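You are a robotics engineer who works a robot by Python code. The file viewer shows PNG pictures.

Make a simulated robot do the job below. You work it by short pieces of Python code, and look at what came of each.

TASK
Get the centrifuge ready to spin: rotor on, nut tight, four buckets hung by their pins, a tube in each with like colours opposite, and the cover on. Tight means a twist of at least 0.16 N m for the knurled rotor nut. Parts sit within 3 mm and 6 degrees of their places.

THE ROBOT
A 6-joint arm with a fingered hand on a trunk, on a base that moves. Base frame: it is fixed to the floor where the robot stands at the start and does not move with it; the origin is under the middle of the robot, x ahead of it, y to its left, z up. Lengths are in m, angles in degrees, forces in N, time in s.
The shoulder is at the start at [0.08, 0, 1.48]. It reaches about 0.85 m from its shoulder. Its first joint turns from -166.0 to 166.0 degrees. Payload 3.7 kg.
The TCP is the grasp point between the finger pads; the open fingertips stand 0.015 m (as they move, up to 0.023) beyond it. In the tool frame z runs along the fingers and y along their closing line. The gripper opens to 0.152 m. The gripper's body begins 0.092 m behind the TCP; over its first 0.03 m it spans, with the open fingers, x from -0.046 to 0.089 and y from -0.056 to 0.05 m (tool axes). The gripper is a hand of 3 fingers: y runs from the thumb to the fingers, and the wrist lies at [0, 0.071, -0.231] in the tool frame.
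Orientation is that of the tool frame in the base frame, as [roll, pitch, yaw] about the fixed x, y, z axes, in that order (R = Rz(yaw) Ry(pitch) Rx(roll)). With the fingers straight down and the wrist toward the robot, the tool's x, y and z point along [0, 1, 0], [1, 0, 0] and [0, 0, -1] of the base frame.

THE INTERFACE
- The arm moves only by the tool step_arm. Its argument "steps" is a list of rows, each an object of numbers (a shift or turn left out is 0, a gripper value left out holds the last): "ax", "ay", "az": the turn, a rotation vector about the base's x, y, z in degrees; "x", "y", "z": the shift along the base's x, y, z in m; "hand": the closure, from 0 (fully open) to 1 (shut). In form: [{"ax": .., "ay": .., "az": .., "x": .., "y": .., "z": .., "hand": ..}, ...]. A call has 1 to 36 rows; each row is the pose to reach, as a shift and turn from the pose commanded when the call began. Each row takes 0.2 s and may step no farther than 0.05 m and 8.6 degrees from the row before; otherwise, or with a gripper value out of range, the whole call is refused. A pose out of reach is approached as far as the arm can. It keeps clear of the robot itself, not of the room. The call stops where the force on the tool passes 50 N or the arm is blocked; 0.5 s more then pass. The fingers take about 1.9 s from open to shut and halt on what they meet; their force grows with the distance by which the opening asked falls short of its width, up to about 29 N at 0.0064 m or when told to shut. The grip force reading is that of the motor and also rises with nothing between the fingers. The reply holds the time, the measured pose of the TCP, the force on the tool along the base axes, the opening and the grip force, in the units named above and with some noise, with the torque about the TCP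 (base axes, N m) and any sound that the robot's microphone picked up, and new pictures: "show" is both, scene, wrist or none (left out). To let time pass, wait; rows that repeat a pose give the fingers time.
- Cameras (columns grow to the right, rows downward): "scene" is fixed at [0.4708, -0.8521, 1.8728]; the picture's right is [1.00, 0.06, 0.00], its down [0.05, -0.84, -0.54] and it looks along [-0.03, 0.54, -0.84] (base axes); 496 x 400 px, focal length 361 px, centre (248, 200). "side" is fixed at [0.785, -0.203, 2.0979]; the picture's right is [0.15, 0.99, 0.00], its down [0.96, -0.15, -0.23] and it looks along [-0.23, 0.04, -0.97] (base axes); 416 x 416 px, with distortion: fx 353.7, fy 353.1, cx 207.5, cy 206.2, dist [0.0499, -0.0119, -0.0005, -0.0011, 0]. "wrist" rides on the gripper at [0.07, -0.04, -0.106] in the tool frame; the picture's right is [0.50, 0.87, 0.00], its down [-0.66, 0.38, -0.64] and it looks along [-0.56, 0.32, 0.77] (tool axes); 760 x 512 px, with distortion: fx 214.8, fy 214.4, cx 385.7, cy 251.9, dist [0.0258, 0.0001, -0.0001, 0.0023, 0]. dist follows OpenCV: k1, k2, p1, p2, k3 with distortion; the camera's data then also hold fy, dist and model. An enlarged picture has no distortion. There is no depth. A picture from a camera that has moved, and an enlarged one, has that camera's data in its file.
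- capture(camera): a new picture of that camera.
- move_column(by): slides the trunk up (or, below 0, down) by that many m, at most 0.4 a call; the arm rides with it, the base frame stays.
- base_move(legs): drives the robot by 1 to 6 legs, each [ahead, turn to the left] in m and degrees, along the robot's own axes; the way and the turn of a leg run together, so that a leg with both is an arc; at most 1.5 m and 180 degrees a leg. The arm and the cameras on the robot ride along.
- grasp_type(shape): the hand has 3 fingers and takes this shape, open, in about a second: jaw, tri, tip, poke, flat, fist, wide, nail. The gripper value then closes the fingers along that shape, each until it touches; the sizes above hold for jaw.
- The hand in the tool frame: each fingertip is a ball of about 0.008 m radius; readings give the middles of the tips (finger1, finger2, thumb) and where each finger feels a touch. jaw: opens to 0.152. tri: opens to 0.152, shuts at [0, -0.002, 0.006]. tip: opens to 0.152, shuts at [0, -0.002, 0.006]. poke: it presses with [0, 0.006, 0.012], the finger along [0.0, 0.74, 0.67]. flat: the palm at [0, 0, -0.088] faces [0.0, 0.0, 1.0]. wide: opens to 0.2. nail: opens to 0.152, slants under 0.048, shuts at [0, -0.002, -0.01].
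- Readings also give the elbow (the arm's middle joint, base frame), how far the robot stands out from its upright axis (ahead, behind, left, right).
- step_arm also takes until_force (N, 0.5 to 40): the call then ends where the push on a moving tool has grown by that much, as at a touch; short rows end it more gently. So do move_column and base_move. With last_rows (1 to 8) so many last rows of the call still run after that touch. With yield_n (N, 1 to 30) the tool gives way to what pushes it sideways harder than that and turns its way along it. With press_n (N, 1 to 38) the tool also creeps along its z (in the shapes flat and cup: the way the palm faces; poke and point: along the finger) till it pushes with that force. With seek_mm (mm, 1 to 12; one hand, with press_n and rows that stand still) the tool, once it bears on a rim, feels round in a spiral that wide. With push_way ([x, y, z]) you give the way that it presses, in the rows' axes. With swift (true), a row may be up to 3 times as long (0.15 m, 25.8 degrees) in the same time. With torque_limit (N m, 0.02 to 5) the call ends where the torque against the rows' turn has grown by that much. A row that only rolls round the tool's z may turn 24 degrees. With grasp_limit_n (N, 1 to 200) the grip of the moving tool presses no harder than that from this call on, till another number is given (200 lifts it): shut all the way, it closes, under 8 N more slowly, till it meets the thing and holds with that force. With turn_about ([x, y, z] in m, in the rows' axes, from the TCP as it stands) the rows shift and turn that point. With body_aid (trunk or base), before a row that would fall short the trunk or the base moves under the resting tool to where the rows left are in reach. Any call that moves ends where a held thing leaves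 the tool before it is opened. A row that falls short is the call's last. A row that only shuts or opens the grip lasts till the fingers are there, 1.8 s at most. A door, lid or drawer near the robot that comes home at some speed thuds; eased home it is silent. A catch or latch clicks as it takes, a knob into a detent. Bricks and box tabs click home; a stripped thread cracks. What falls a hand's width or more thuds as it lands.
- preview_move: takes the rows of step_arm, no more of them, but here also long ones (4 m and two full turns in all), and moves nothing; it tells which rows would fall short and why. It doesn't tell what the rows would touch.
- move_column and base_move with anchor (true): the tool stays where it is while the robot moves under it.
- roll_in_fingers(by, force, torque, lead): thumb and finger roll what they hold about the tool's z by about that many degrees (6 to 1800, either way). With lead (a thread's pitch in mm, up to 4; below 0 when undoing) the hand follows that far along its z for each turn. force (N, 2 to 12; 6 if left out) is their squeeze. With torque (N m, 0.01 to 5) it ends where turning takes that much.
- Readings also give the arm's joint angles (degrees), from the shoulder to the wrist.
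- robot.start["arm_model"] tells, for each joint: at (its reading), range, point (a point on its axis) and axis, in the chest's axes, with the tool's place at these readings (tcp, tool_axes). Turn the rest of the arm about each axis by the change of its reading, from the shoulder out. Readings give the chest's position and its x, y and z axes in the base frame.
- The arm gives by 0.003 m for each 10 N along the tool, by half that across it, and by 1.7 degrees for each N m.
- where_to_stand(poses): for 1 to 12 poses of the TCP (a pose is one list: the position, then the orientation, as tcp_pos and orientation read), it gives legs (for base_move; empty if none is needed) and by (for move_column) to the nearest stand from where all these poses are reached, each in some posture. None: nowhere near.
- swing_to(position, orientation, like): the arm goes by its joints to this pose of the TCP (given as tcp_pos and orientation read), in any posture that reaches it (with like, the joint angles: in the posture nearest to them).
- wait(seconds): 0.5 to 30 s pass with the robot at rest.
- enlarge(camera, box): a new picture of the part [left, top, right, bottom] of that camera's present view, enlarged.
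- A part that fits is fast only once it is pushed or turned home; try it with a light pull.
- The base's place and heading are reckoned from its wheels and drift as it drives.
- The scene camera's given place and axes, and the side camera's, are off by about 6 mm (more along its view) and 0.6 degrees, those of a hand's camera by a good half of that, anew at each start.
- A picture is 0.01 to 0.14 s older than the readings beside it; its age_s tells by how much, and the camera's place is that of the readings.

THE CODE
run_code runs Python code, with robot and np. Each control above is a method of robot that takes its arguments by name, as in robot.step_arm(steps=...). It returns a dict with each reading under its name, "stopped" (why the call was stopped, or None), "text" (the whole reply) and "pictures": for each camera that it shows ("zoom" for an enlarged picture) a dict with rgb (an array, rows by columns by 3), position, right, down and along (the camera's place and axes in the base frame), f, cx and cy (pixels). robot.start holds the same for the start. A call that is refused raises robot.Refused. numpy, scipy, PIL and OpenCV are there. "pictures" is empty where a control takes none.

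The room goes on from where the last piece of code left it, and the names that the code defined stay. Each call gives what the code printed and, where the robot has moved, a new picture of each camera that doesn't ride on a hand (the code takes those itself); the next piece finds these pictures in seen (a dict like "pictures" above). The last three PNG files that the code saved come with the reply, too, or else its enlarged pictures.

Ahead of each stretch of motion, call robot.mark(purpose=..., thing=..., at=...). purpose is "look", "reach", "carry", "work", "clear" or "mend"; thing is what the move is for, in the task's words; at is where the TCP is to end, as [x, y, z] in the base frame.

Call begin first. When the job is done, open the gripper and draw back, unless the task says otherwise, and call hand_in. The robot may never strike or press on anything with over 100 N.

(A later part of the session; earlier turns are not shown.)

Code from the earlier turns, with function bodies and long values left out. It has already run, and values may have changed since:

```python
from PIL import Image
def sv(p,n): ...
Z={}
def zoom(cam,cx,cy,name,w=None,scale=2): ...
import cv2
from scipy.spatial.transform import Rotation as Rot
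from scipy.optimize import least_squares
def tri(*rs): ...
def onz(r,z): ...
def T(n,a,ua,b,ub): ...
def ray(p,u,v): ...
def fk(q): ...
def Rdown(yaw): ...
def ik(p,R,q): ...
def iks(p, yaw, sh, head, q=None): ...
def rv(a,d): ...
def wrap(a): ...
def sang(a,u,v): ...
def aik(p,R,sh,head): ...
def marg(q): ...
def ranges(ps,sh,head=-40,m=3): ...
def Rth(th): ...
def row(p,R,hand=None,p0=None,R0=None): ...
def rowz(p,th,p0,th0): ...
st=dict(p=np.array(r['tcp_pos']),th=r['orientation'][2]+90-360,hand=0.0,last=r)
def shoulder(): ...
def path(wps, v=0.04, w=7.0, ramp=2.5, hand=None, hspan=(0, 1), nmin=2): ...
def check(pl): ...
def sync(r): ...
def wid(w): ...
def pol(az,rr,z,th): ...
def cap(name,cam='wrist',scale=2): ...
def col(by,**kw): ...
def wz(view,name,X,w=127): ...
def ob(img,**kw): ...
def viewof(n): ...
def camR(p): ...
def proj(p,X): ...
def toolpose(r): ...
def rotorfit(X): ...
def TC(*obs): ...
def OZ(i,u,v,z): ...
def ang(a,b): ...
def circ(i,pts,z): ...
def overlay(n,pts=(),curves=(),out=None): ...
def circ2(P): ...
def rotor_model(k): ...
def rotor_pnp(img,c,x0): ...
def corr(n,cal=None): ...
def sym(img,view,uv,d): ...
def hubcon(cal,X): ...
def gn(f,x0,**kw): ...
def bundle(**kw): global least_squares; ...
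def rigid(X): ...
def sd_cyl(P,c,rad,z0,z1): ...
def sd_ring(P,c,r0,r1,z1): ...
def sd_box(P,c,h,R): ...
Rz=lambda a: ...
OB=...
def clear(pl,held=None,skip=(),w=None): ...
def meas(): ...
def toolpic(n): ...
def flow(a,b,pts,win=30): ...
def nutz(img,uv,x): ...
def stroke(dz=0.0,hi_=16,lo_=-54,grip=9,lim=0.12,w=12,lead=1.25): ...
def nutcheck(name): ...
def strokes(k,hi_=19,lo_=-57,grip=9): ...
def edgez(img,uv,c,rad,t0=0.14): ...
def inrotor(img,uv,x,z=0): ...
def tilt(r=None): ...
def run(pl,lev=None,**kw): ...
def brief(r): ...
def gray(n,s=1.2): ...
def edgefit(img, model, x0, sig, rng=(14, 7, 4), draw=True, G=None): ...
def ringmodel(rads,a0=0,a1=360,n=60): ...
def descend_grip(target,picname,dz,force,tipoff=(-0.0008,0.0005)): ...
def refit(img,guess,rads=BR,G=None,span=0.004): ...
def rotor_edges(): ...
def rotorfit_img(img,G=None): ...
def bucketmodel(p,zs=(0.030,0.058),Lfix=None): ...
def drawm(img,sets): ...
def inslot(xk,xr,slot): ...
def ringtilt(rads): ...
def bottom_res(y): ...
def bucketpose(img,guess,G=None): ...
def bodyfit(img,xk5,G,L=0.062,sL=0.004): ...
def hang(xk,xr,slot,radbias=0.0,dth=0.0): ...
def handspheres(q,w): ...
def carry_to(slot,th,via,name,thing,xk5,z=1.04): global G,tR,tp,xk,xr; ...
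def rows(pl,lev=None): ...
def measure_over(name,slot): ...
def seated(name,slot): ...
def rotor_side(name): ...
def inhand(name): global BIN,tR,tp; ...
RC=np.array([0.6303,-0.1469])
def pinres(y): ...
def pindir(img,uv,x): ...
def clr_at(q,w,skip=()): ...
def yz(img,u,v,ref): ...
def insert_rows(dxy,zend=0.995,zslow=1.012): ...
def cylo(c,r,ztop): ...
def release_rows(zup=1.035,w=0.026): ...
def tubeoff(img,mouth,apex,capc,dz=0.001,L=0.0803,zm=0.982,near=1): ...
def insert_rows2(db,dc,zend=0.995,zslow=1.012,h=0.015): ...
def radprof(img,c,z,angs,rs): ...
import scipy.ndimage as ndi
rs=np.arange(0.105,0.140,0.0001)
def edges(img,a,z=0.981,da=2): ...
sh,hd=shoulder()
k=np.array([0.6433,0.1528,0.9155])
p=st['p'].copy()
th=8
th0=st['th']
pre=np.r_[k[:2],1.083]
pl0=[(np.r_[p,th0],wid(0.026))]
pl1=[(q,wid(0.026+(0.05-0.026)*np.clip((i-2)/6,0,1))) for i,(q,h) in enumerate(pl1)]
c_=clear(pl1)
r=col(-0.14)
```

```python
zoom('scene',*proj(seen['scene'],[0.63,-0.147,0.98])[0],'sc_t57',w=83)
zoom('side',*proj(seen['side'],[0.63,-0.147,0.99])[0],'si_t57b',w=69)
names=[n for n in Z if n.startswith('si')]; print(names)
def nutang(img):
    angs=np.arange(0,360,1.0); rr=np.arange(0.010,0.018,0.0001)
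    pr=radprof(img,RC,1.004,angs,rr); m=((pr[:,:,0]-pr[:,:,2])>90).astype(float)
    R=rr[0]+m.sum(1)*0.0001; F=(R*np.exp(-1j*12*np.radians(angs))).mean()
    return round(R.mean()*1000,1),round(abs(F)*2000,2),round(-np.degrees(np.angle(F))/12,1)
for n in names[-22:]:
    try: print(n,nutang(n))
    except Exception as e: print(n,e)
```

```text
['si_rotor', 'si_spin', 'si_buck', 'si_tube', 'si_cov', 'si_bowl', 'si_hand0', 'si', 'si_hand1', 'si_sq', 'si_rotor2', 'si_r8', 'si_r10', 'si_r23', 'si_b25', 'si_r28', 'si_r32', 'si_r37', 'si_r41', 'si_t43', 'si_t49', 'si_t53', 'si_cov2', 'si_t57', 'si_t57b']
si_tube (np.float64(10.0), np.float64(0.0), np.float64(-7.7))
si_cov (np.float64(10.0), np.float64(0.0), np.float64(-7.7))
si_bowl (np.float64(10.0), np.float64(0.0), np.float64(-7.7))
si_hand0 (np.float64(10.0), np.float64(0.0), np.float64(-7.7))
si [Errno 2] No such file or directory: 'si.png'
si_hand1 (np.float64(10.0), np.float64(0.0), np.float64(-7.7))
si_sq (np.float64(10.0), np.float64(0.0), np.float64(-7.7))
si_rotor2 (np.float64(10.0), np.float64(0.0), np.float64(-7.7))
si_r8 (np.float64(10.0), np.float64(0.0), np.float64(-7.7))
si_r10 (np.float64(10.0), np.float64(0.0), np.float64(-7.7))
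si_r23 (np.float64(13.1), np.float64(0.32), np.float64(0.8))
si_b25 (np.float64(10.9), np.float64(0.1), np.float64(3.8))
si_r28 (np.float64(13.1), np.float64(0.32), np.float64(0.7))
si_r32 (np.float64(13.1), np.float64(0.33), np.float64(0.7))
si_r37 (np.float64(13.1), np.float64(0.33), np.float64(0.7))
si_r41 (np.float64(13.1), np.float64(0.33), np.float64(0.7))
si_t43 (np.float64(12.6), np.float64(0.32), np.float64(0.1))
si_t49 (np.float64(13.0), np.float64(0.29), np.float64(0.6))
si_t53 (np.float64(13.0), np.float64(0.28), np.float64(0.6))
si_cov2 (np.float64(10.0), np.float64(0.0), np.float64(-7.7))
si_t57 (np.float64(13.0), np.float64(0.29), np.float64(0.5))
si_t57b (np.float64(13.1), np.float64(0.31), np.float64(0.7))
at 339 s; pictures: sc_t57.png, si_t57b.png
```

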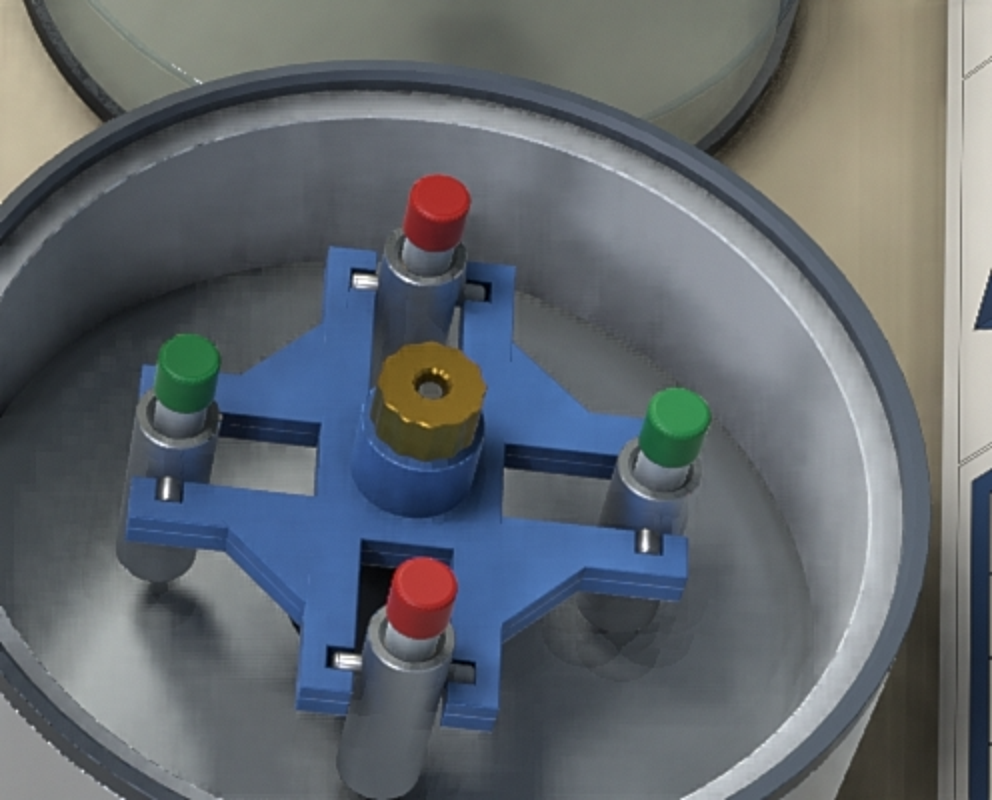

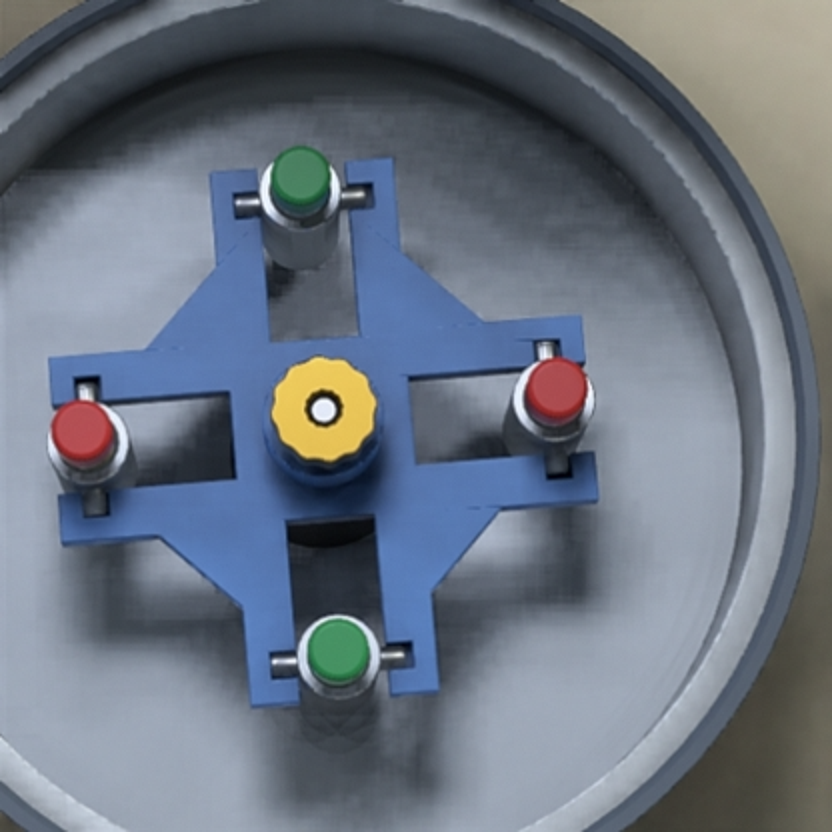

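```python
for nm,a,b in (('left',(556,388),(439,199)),('right',(82,429),(424,583)),('near',(300,174),(189,358)),('far',(338,649),(679,412)),('nut',(324,408),(432,384))):
    print(nm,TC(('si_t57b',*a),('sc_t57',*b)))
tp,tR=toolpic('w57_k'); print(tp,st['p'],meas())
top=[(604,560),(745,440),(886,562),(745,683),(645,472),(845,474)]
for z in (0.914,0.9155,0.917):
    c,e_=circ('w57_k',top,z); print(z,c,e_,tR.T@(np.r_[c[:2],z]-tp), circ('w57_k',[(582,545),(745,407),(905,548),(745,688)],z-0.002)[0])
for z in (0.891,0.893,0.895): print('foot',z,circ('w57_k',[(745,312),(660,341),(612,392),(830,341),(878,395)],z))
print(st['last']['fingertips'],circ2(st['last']['fingertips']))
```

```text
left (array([ 0.6321, -0.0859,  1.004 ]), [np.float64(0.0), np.float64(0.0)])
right (array([ 0.6284, -0.2099,  1.0051]), [np.float64(0.0), np.float64(0.0)])
near (array([ 0.5683, -0.1456,  1.0053]), [np.float64(0.3), np.float64(0.3)])
far (array([ 0.6926, -0.1506,  1.0049]), [np.float64(0.1), np.float64(0.1)])
nut (array([ 0.6303, -0.1467,  1.0036]), [np.float64(0.1), np.float64(0.1)])
[0.6454 0.153  0.9438] [0.6433 0.1528 0.943 ] [0.6442 0.154  0.9446]
0.914 [0.6416 0.1527 0.0144] 0.0001 [-0.0003  0.0038  0.0298] [0.6418 0.1527 0.0166]
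0.9155 [0.6422 0.152  0.0142] 0.0001 [0.0005 0.0033 0.0283] [0.6423 0.152  0.0164]
0.917 [0.6427 0.1513 0.014 ] 0.0001 [0.0013 0.0029 0.0268] [0.6429 0.1513 0.0162]
foot 0.891 (array([0.6423, 0.1521, 0.0163]), np.float64(0.0002))
foot 0.893 (array([0.6429, 0.1512, 0.0161]), np.float64(0.0002))
foot 0.895 (array([0.6436, 0.1504, 0.0159]), np.float64(0.0002))
[[0.029, 0.0172, 0.0054], [-0.0287, 0.0167, 0.006], [0.0003, -0.0329, 0.0061]] [0.0003 0.0004 0.0333]
at 339 s; pictures: none, as the robot has not moved
```

```python
kk=np.array([0.6425,0.1515,0.9165])
r=descend_grip(kk,'w57_k',-0.004,22,tipoff=(0.0,0.0003)); print(r['text'])
cap('w58'); wz('w58','w58_k',kk+[0,0,-0.01],w=220)
```

```text
shift [-0.0026 -0.0015 -0.0313]
{}
time_s:341.9 | tcp_pos:[0.6419, 0.1516, 0.9111] | orientation:[-179.9, -0.1, -82.0] | contact_force:[0.6, 0.2, 0.3] | torque:[-0.02, -0.03, -0.02] | gripper_width:0.0271 | grip_force:15.3 | stopped: None
    {'mean force': [0.06, -0.03, 0.11], 'touch': [[0.0139, 0.0081, 0.0056], [-0.0118, 0.0072, 0.0062], [0.0003, -0.0166, 0.006]]}
[[0.0197, 0.0106, 0.006], [-0.0169, 0.0095, 0.0059], [0.0, -0.0215, 0.0065]] [ 0.0017 -0.0005  0.0211]
time_s: 341.9
tcp_pos: [0.6419, 0.1516, 0.9111]
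orientation: [-179.9, -0.1, -82.0]
contact_force: [0.6, 0.2, 0.3]
mean force: [0.06, -0.03, 0.11]
torque: [-0.02, -0.03, -0.02]
gripper_width: 0.0271
grip_force: 15.3
shape: tip
fingertips: [[0.0197, 0.0106, 0.006], [-0.0169, 0.0095, 0.0059], [0.0, -0.0215, 0.0065]]
touch: [[0.0139, 0.0081, 0.0056], [-0.0118, 0.0072, 0.0062], [0.0003, -0.0166, 0.006]]
joint angles: [-109.6, 56.0, 0.0, 33.8, -33.5, -66.3, -121.2]
elbow: [0.4373, -0.0819, 1.1757]
joints allow a turn about the tool's z of: [10.0, -40.0]
trunk travel left (down, up): [-0.699, 0.141]
robot x, y, heading: [0.2339, -0.2798, -50.2]
stands out: [0.268, 0.268, 0.654, 0.304]
chest position: [0.2337, -0.2814, 1.3403]
chest axes: [[0.6415, -0.7671, 0.0002], [0.7671, 0.6415, -0.0003], [0.0001, 0.0004, 1.0]]
at 342 s; pictures: scene, side, w58.png, w58_k.png
```

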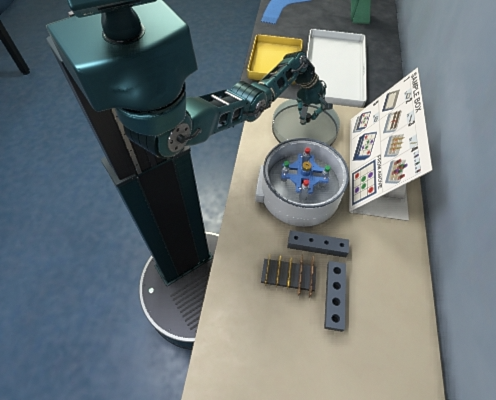

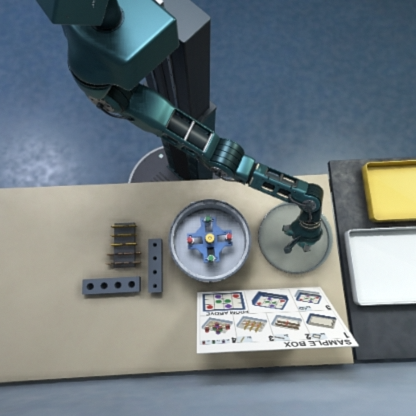

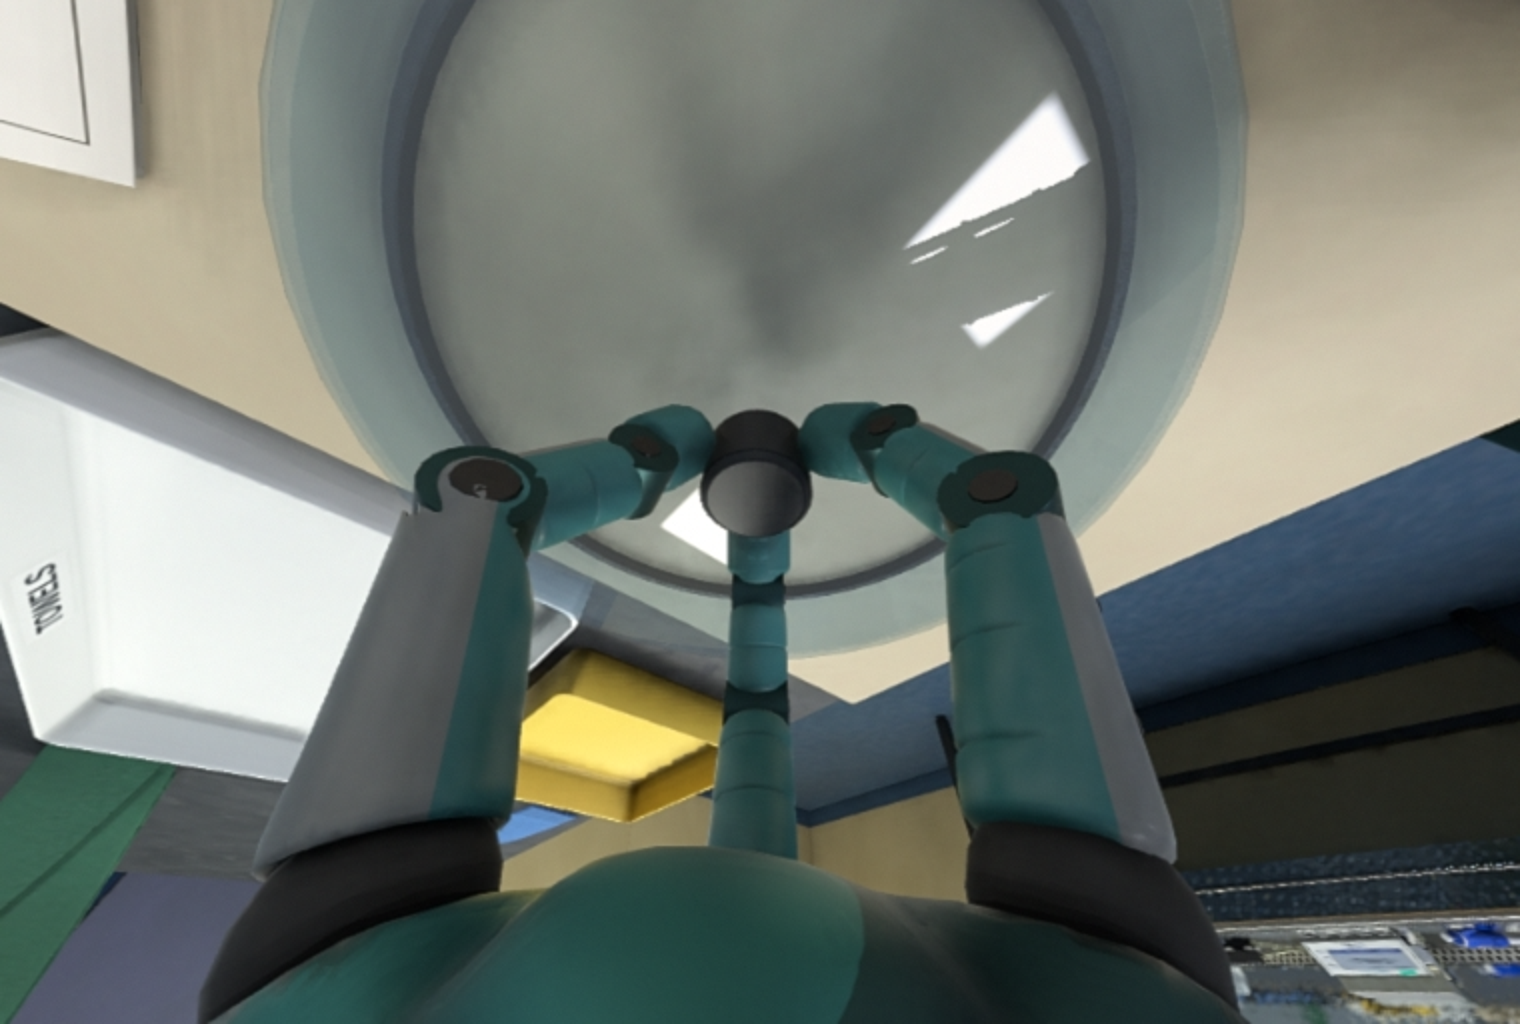

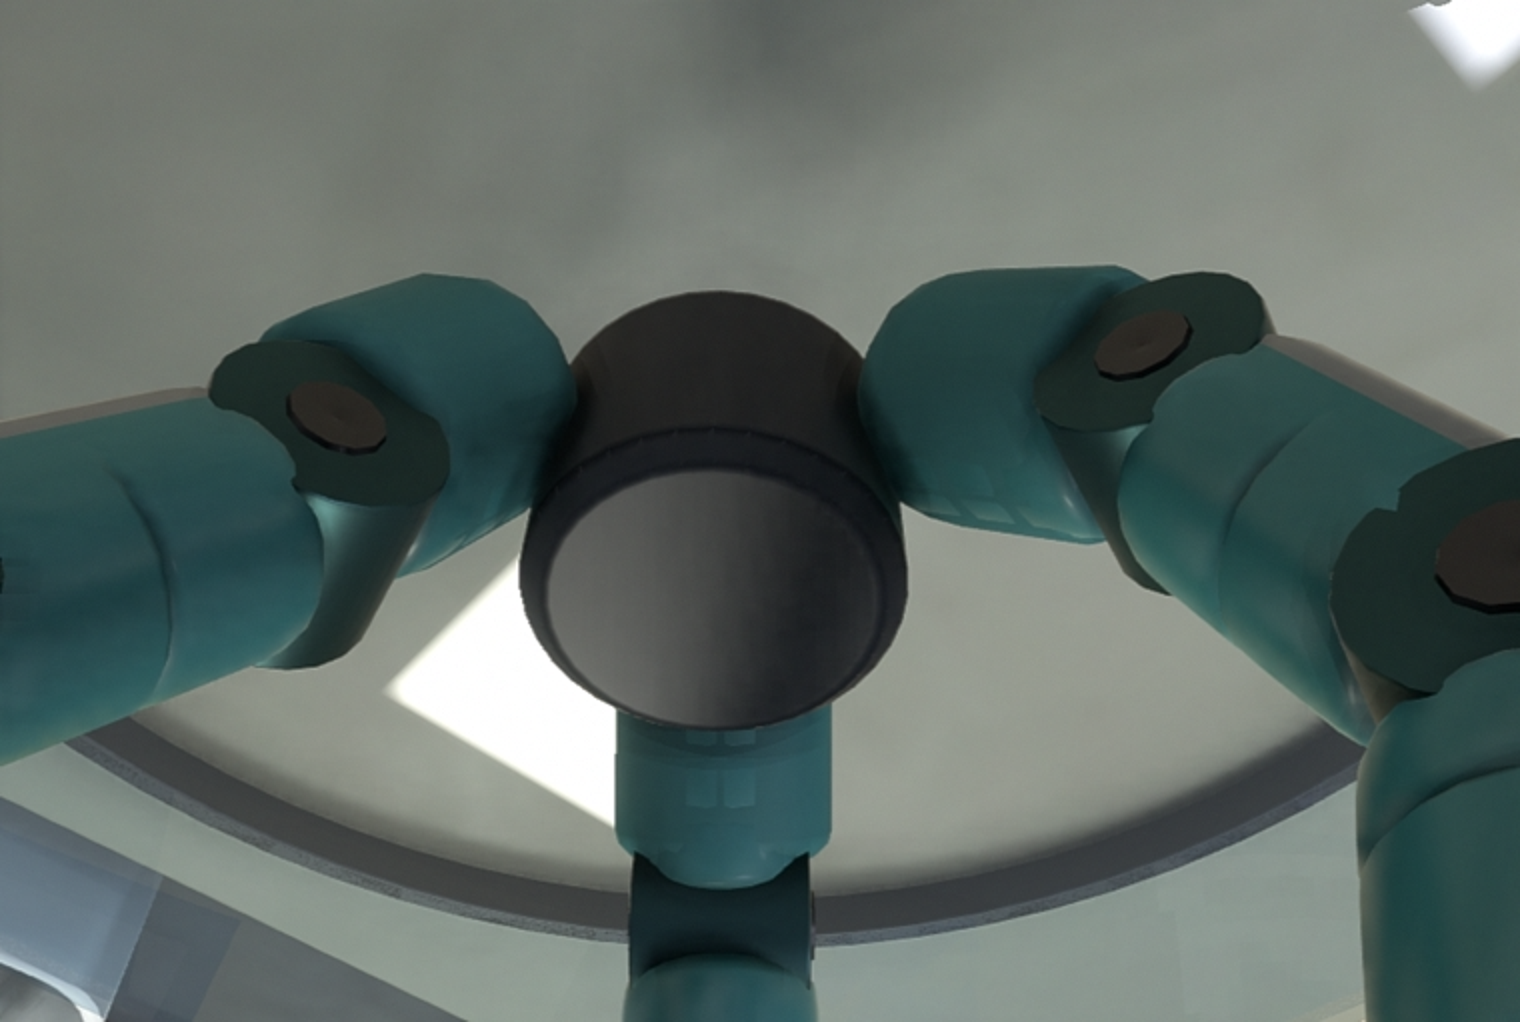

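```python
robot.mark(purpose='carry',thing='cover',at=[float(RC[0]),float(RC[1]),1.031])
r=col(0.14); print(r['text'])
cap('w59')
zoom('scene',*proj(seen['scene'],[0.642,0.151,1.01])[0],'sc_c59',w=100)
zoom('side',*proj(seen['side'],[0.642,0.151,1.01])[0],'si_c59',w=100)
```

```text
time_s:344.1 | tcp_pos:[0.6419, 0.1528, 1.0499] | orientation:[-179.9, -0.1, -82.0] | contact_force:[-0.8, 0.7, -2.6] | torque:[0.02, 0.02, 0.03] | gripper_width:0.027 | grip_force:22.5 | stopped: None
    {'touch': [[0.0148, 0.0069, 0.0056], [-0.0111, 0.0063, 0.0062], [0.0006, -0.0164, 0.0062]]}
[0.2343, -0.2816, 1.4753] [-0.839, 0.001]
time_s: 344.1
tcp_pos: [0.6419, 0.1528, 1.0499]
orientation: [-179.9, -0.1, -82.0]
contact_force: [-0.8, 0.7, -2.6]
torque: [0.02, 0.02, 0.03]
gripper_width: 0.027
grip_force: 22.5
shape: tip
fingertips: [[0.0197, 0.0106, 0.006], [-0.0165, 0.01, 0.0064], [0.0, -0.0215, 0.0065]]
touch: [[0.0148, 0.0069, 0.0056], [-0.0111, 0.0063, 0.0062], [0.0006, -0.0164, 0.0062]]
joint angles: [-109.6, 55.5, 0.0, 35.7, -33.1, -67.4, -122.0]
elbow: [0.4354, -0.0837, 1.3124]
trunk travel left (down, up): [-0.839, 0.001]
robot x, y, heading: [0.2339, -0.2798, -50.2]
stands out: [0.268, 0.268, 0.654, 0.304]
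chest position: [0.2343, -0.2816, 1.4753]
chest axes: [[0.6415, -0.7671, 0.0001], [0.7671, 0.6415, -0.0008], [0.0006, 0.0006, 1.0]]
at 344 s; pictures: scene, side, w59.png, sc_c59.png, si_c59.png
```

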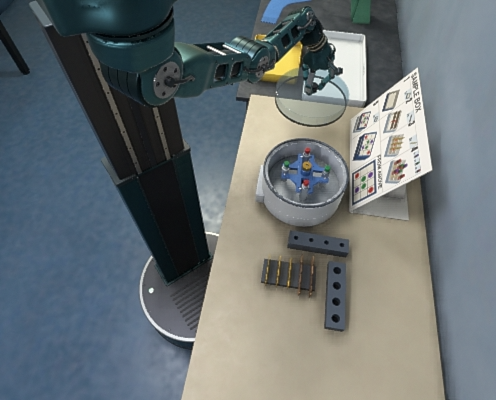

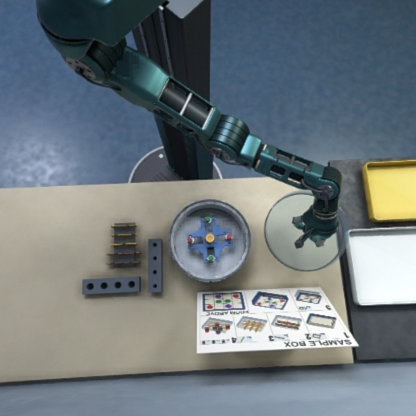

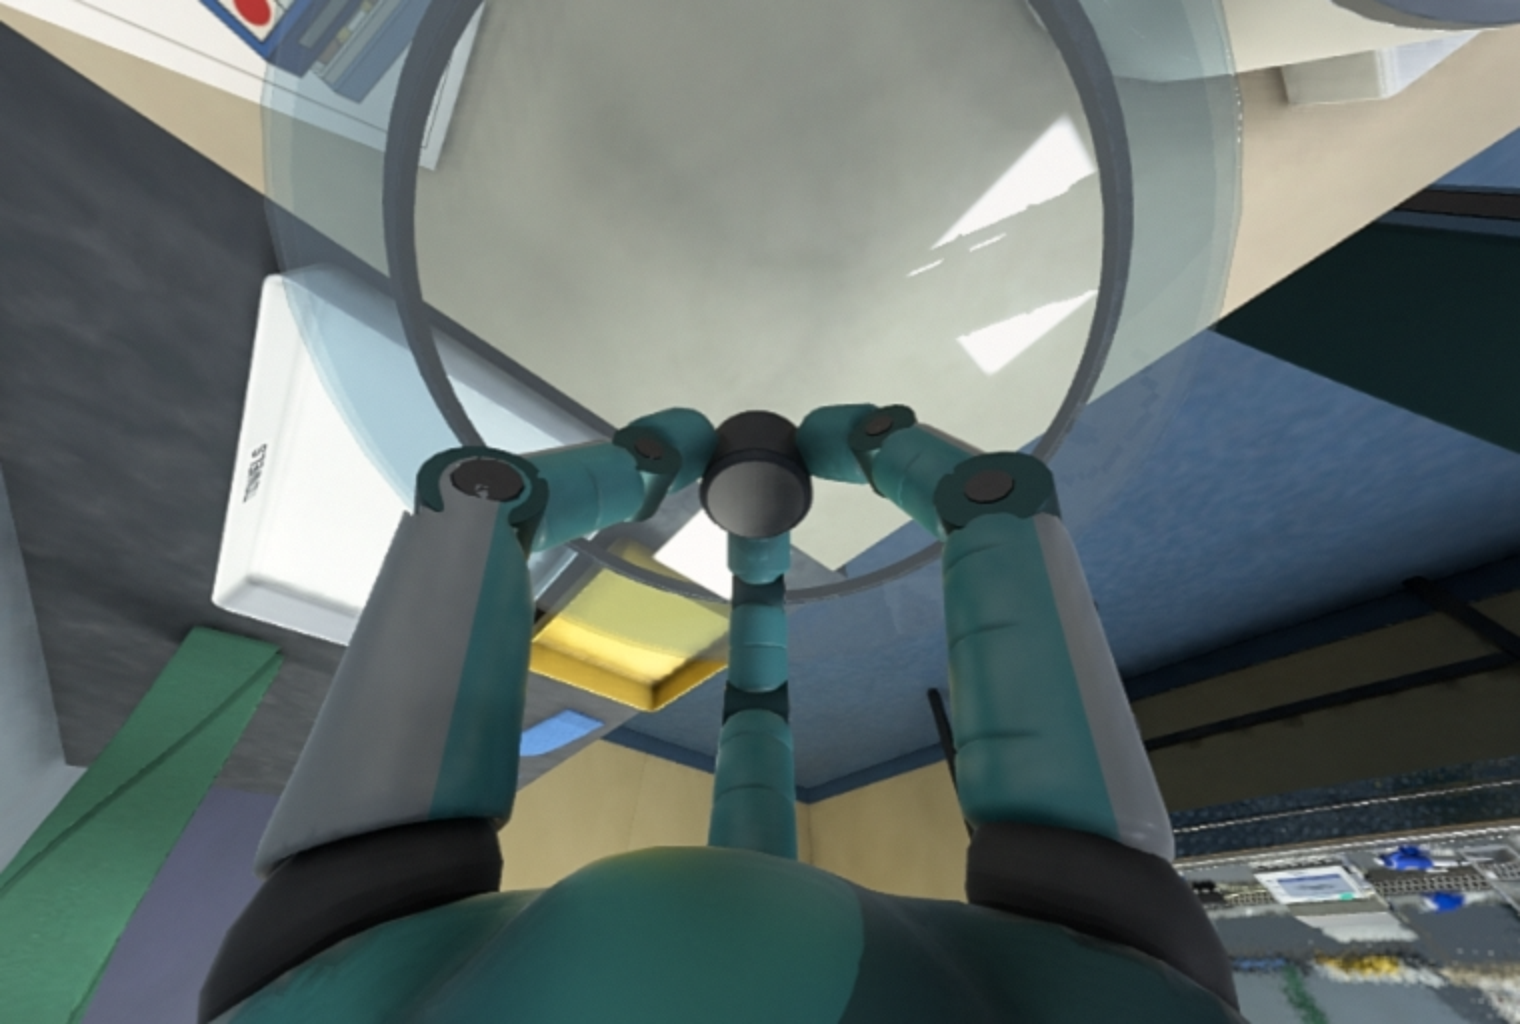

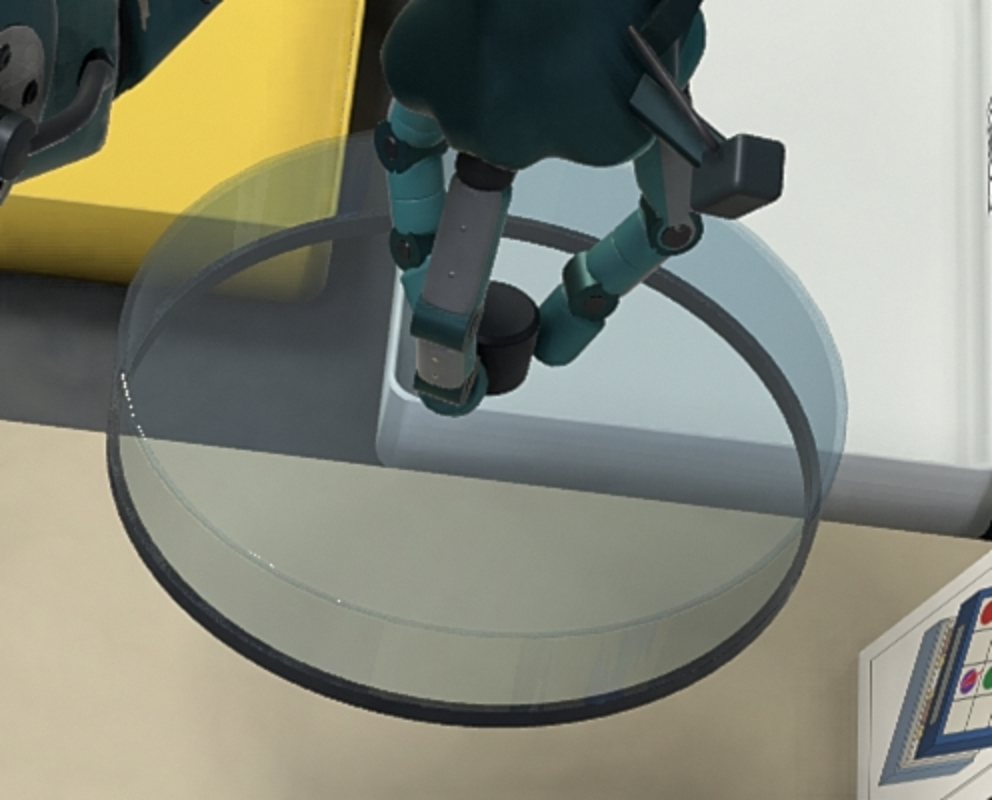

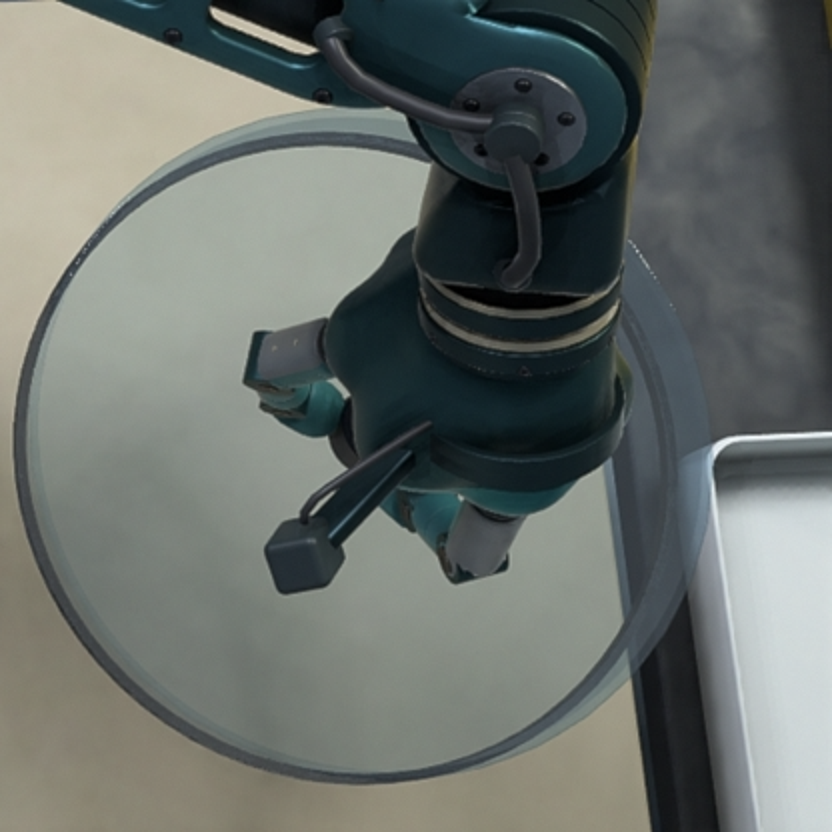

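```python
def ringpts(x,r,h,angs):
    R=Rot.from_rotvec([x[3],x[4],0]).as_matrix(); a=np.radians(angs)
    return np.stack([r*np.cos(a),r*np.sin(a),np.full_like(a,h)],1)@R.T+x[:3]
IM={}
def gray(n):
    if n not in IM: IM[n]=ndi.gaussian_filter(np.array(Image.open(n+'.png').convert('RGB')).astype(float).mean(2),0.8)
    return IM[n]
def ringfit(obs,x0,free=(0,1,2,3,4),win=(12,6,4),draw=True):
    # obs: (img,r,h,angles,sign) sign=+1: gets brighter outward in the picture
    x=np.array(x0,float)
    for W in win:
        D=[]
        for img,r,h,angs,sg in obs:
            p=corr(img); g=gray(img); angs=np.array(angs,float)
            uv=proj(p,ringpts(x,r,h,angs)); t=proj(p,ringpts(x,r,h,angs+0.2))-uv; n=np.stack([t[:,1],-t[:,0]],1); n/=np.linalg.norm(n,axis=1)[:,None]
            n*=np.sign(((proj(p,ringpts(x,r+0.001,h,angs))-uv)*n).sum(1))[:,None]
            s=np.arange(-W,W+0.01,0.25); A=[];P=[];N=[]
            for i in range(len(angs)):
                q=uv[i]+s[:,None]*n[i]
                if q.min()<2 or q[:,0].max()>g.shape[1]-2 or q[:,1].max()>g.shape[0]-2: continue
                v=np.gradient(ndi.map_coordinates(g,[q[:,1]-0.5,q[:,0]-0.5],order=1))*sg*4; j=np.argmax(v)
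                if v[j]>4 and 0<j<len(s)-1: A.append(angs[i]);P.append(q[j]);N.append(n[i])
            D.append((p,r,h,np.array(A),np.array(P),np.array(N),img))
        def res(y):
            xx=x.copy(); xx[list(free)]=y
            return np.concatenate([((proj(p,ringpts(xx,r,h,A))-P)*N).sum(1) for p,r,h,A,P,N,_ in D if len(A)])
        s_=least_squares(res,x[list(free)],loss='soft_l1',f_scale=0.7,x_scale=0.001); x[list(free)]=s_.x
    if draw:
        for img in {o[0] for o in obs}:
            im=np.array(Image.open(img+'.png').convert('RGB'))
            for p,r,h,A,P,N,i2 in D:
                if i2==img and len(A):
                    for q in proj(p,ringpts(x,r,h,A)): cv2.circle(im,(int(round(q[0])),int(round(q[1]))),1,(255,0,0),-1)
            Image.fromarray(im).save(img+'_o.png')
    print(x[:3].round(4),'tilt',np.degrees(x[3:]).round(2),'n',[len(d[3]) for d in D],'med',np.median(abs(s_.fun)).round(2)); return x
AW=np.r_[np.arange(-20,50,2),np.arange(116,146,2),np.arange(195,262,2)]
x58=ringfit([('w58',0.121,0.0,AW,-1)],[0.6425,0.152,0.8505,0,0]); print(toolpic('w58')[0])
x57=ringfit([('w57',0.121,0.0,AW,-1)],[0.6425,0.152,0.8505,0,0]); print(toolpic('w57')[0])
x59=ringfit([('w59',0.121,0.0,AW,-1)],x58+[0,0,0.139,0,0]); print(toolpic('w59')[0])
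xs=ringfit([('sc_c59',0.1255,0.0,np.arange(185,335,2),1),('sc_c59',0.121,0.0,np.r_[np.arange(5,60,2),np.arange(110,165,2)],-1)],x59)
```

```text
[0.6438 0.151  0.8501] tilt [-0.42 -0.24] n [73] med 0.24
[0.6426 0.1521 0.9105]
[0.6438 0.1497 0.8505] tilt [0.1  0.07] n [67] med 0.24
[0.6454 0.153  0.9438]
[0.6414 0.1518 0.9913] tilt [-1.79 -1.49] n [68] med 0.62
[0.642  0.1503 1.0513]
[0.6438 0.1541 0.9878] tilt [0.71 0.54] n [75, 43] med 0.24
at 344 s; pictures: w57_o.png, w59_o.png, sc_c59_o.png
```

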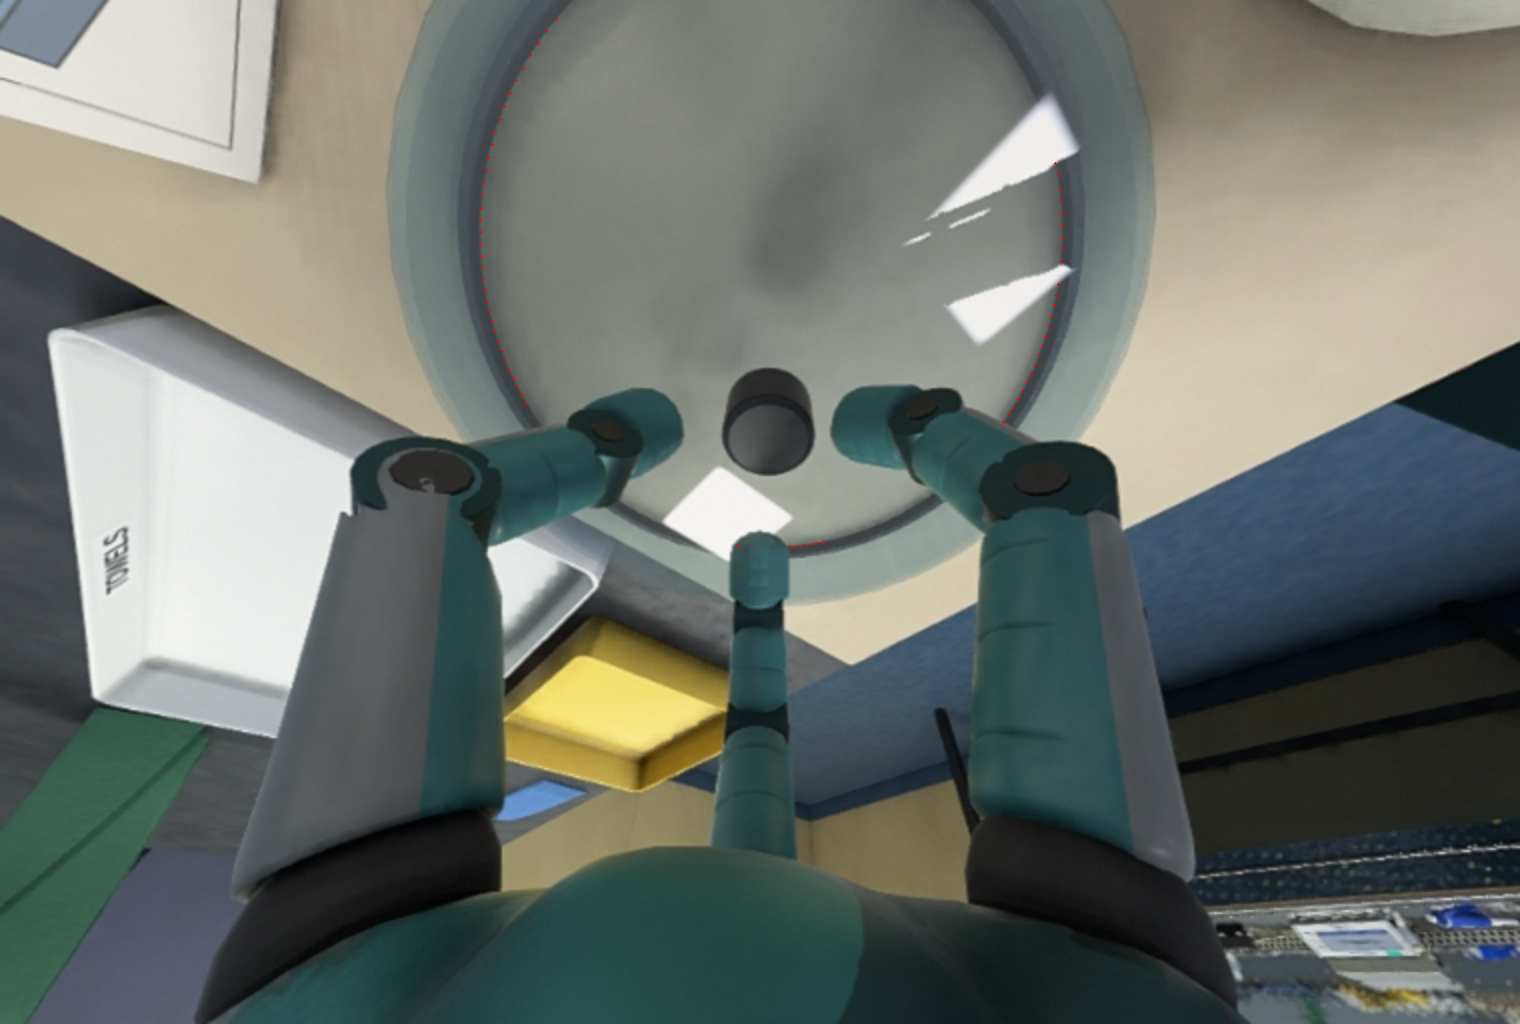

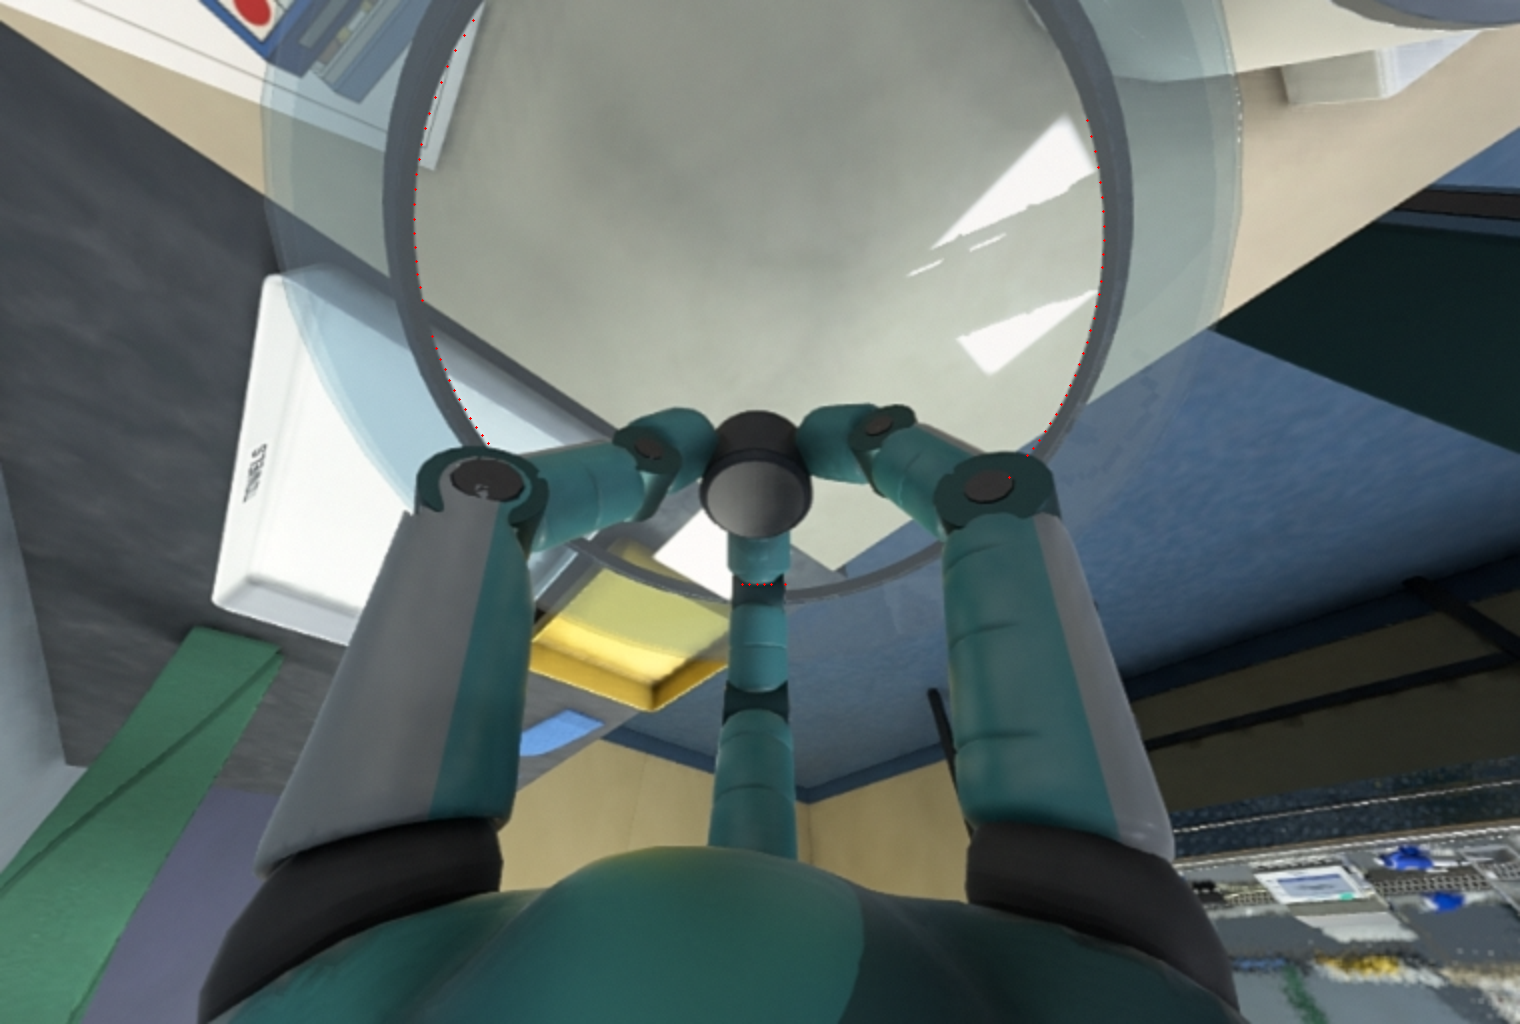

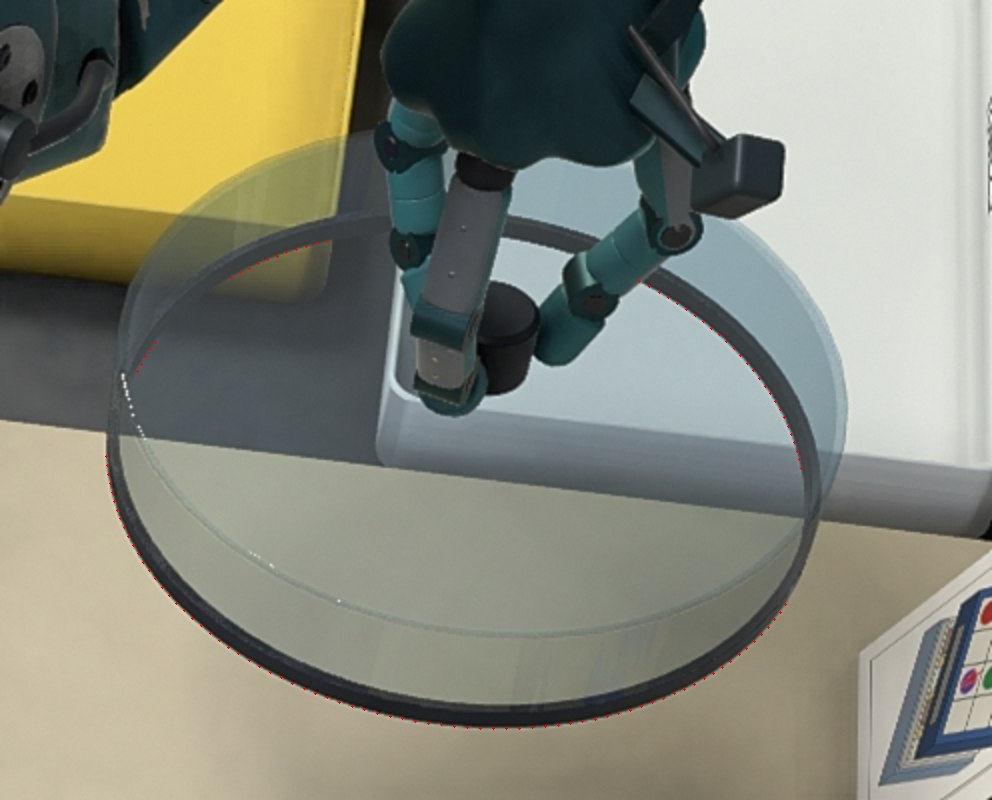

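```python
AW=np.r_[np.arange(-20,48,2),np.arange(140,152,2),np.arange(104,116,2),np.arange(200,285,2)]
x58=ringfit([('w58',0.121,0.0,AW,-1)],[0.6425,0.152,0.8505,0,0],draw=False); 
x59=ringfit([('w59',0.121,0.0,AW,-1)],xs+[0,-0.002,0.001,0,0],win=(7,5,4))
tp,tR=toolpic('w59'); CIN=tR.T@(x59[:3]-tp); print(CIN, x59[:3]-tp)
sh,hd=shoulder(); p=st['p'].copy(); th=2
off=Rth(th)@CIN; e=np.r_[np.array(RC[:2])-off[:2],1.060]; print(e)
pl=path([[p[0]-0.001,p[1]-0.03,1.078,7.5],[p[0]-0.004,p[1]-0.09,1.086,6],[e[0]+0.001,e[1]+0.035,1.084,2.7],[e[0],e[1],1.074,th],[e[0],e[1],e[2],th]],v=0.025,ramp=3.5)
print(check(pl))
for q,h in pl:
    c=q[:2]+off[:2]; foot=q[2]+off[2]-0.002
    d=min(abs(np.linalg.norm(c-np.array(t_))-0.123)-0.011 for t_ in [(0.632,-0.086),(0.628,-0.21),(0.568,-0.146),(0.693,-0.15),(0.63,-0.147)])
    print(q.round(4),'foot',round(foot,4),'wall to nearest tube',round(d,3))
```

```text
[0.644  0.1507 0.8501] tilt [-0.13 -0.04] n [77] med 0.23
[0.6451 0.1505 0.9898] tilt [1.49 1.47] n [48] med 0.29
[ 0.0001 -0.003   0.0615] [ 0.003   0.0002 -0.0615]
[ 0.6273 -0.1469  1.06  ]
(17, np.float64(16.2), 14, array([ -86.,   14.,  119.,  -21.,  -97., -156.]))
[0.6407 0.1492 1.0544 7.9744] foot 0.9909 wall to nearest tube 0.102
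[0.6405 0.1427 1.0624 7.8812] foot 0.9988 wall to nearest tube 0.095
[0.64   0.13   1.0739 7.6639] foot 1.0104 wall to nearest tube 0.082
[0.6391 0.1073 1.0813 7.1833] foot 1.0177 wall to nearest tube 0.06
[0.6379 0.0835 1.0848 6.5547] foot 1.0213 wall to nearest tube 0.036
[0.6366 0.0596 1.086  5.9615] foot 1.0225 wall to nearest tube 0.012
[0.6354 0.0355 1.086  5.4539] foot 1.0224 wall to nearest tube -0.01
[0.6341 0.0115 1.0859 4.98  ] foot 1.0223 wall to nearest tube 0.014
[ 0.6329 -0.0125  1.0857  4.5295] foot 1.0222 wall to nearest tube 0.001
[ 0.6316 -0.0365  1.0855  4.0925] foot 1.0219 wall to nearest tube -0.006
[ 0.6305 -0.0606  1.0851  3.6594] foot 1.0216 wall to nearest tube 0.004
[ 0.6294 -0.0846  1.0847  3.2201] foot 1.0211 wall to nearest tube -0.009
[ 0.6285 -0.1086  1.0841  2.7643] foot 1.0205 wall to nearest tube 0.011
[ 0.6277 -0.1325  1.0813  2.2907] foot 1.0178 wall to nearest tube 0.034
[ 0.6273 -0.1469  1.0737  2.    ] foot 1.0102 wall to nearest tube 0.049
[ 0.6273 -0.1469  1.0634  2.    ] foot 0.9999 wall to nearest tube 0.049
[ 0.6273 -0.1469  1.06    2.    ] foot 0.9965 wall to nearest tube 0.049
at 344 s; pictures: w59_o.png
```

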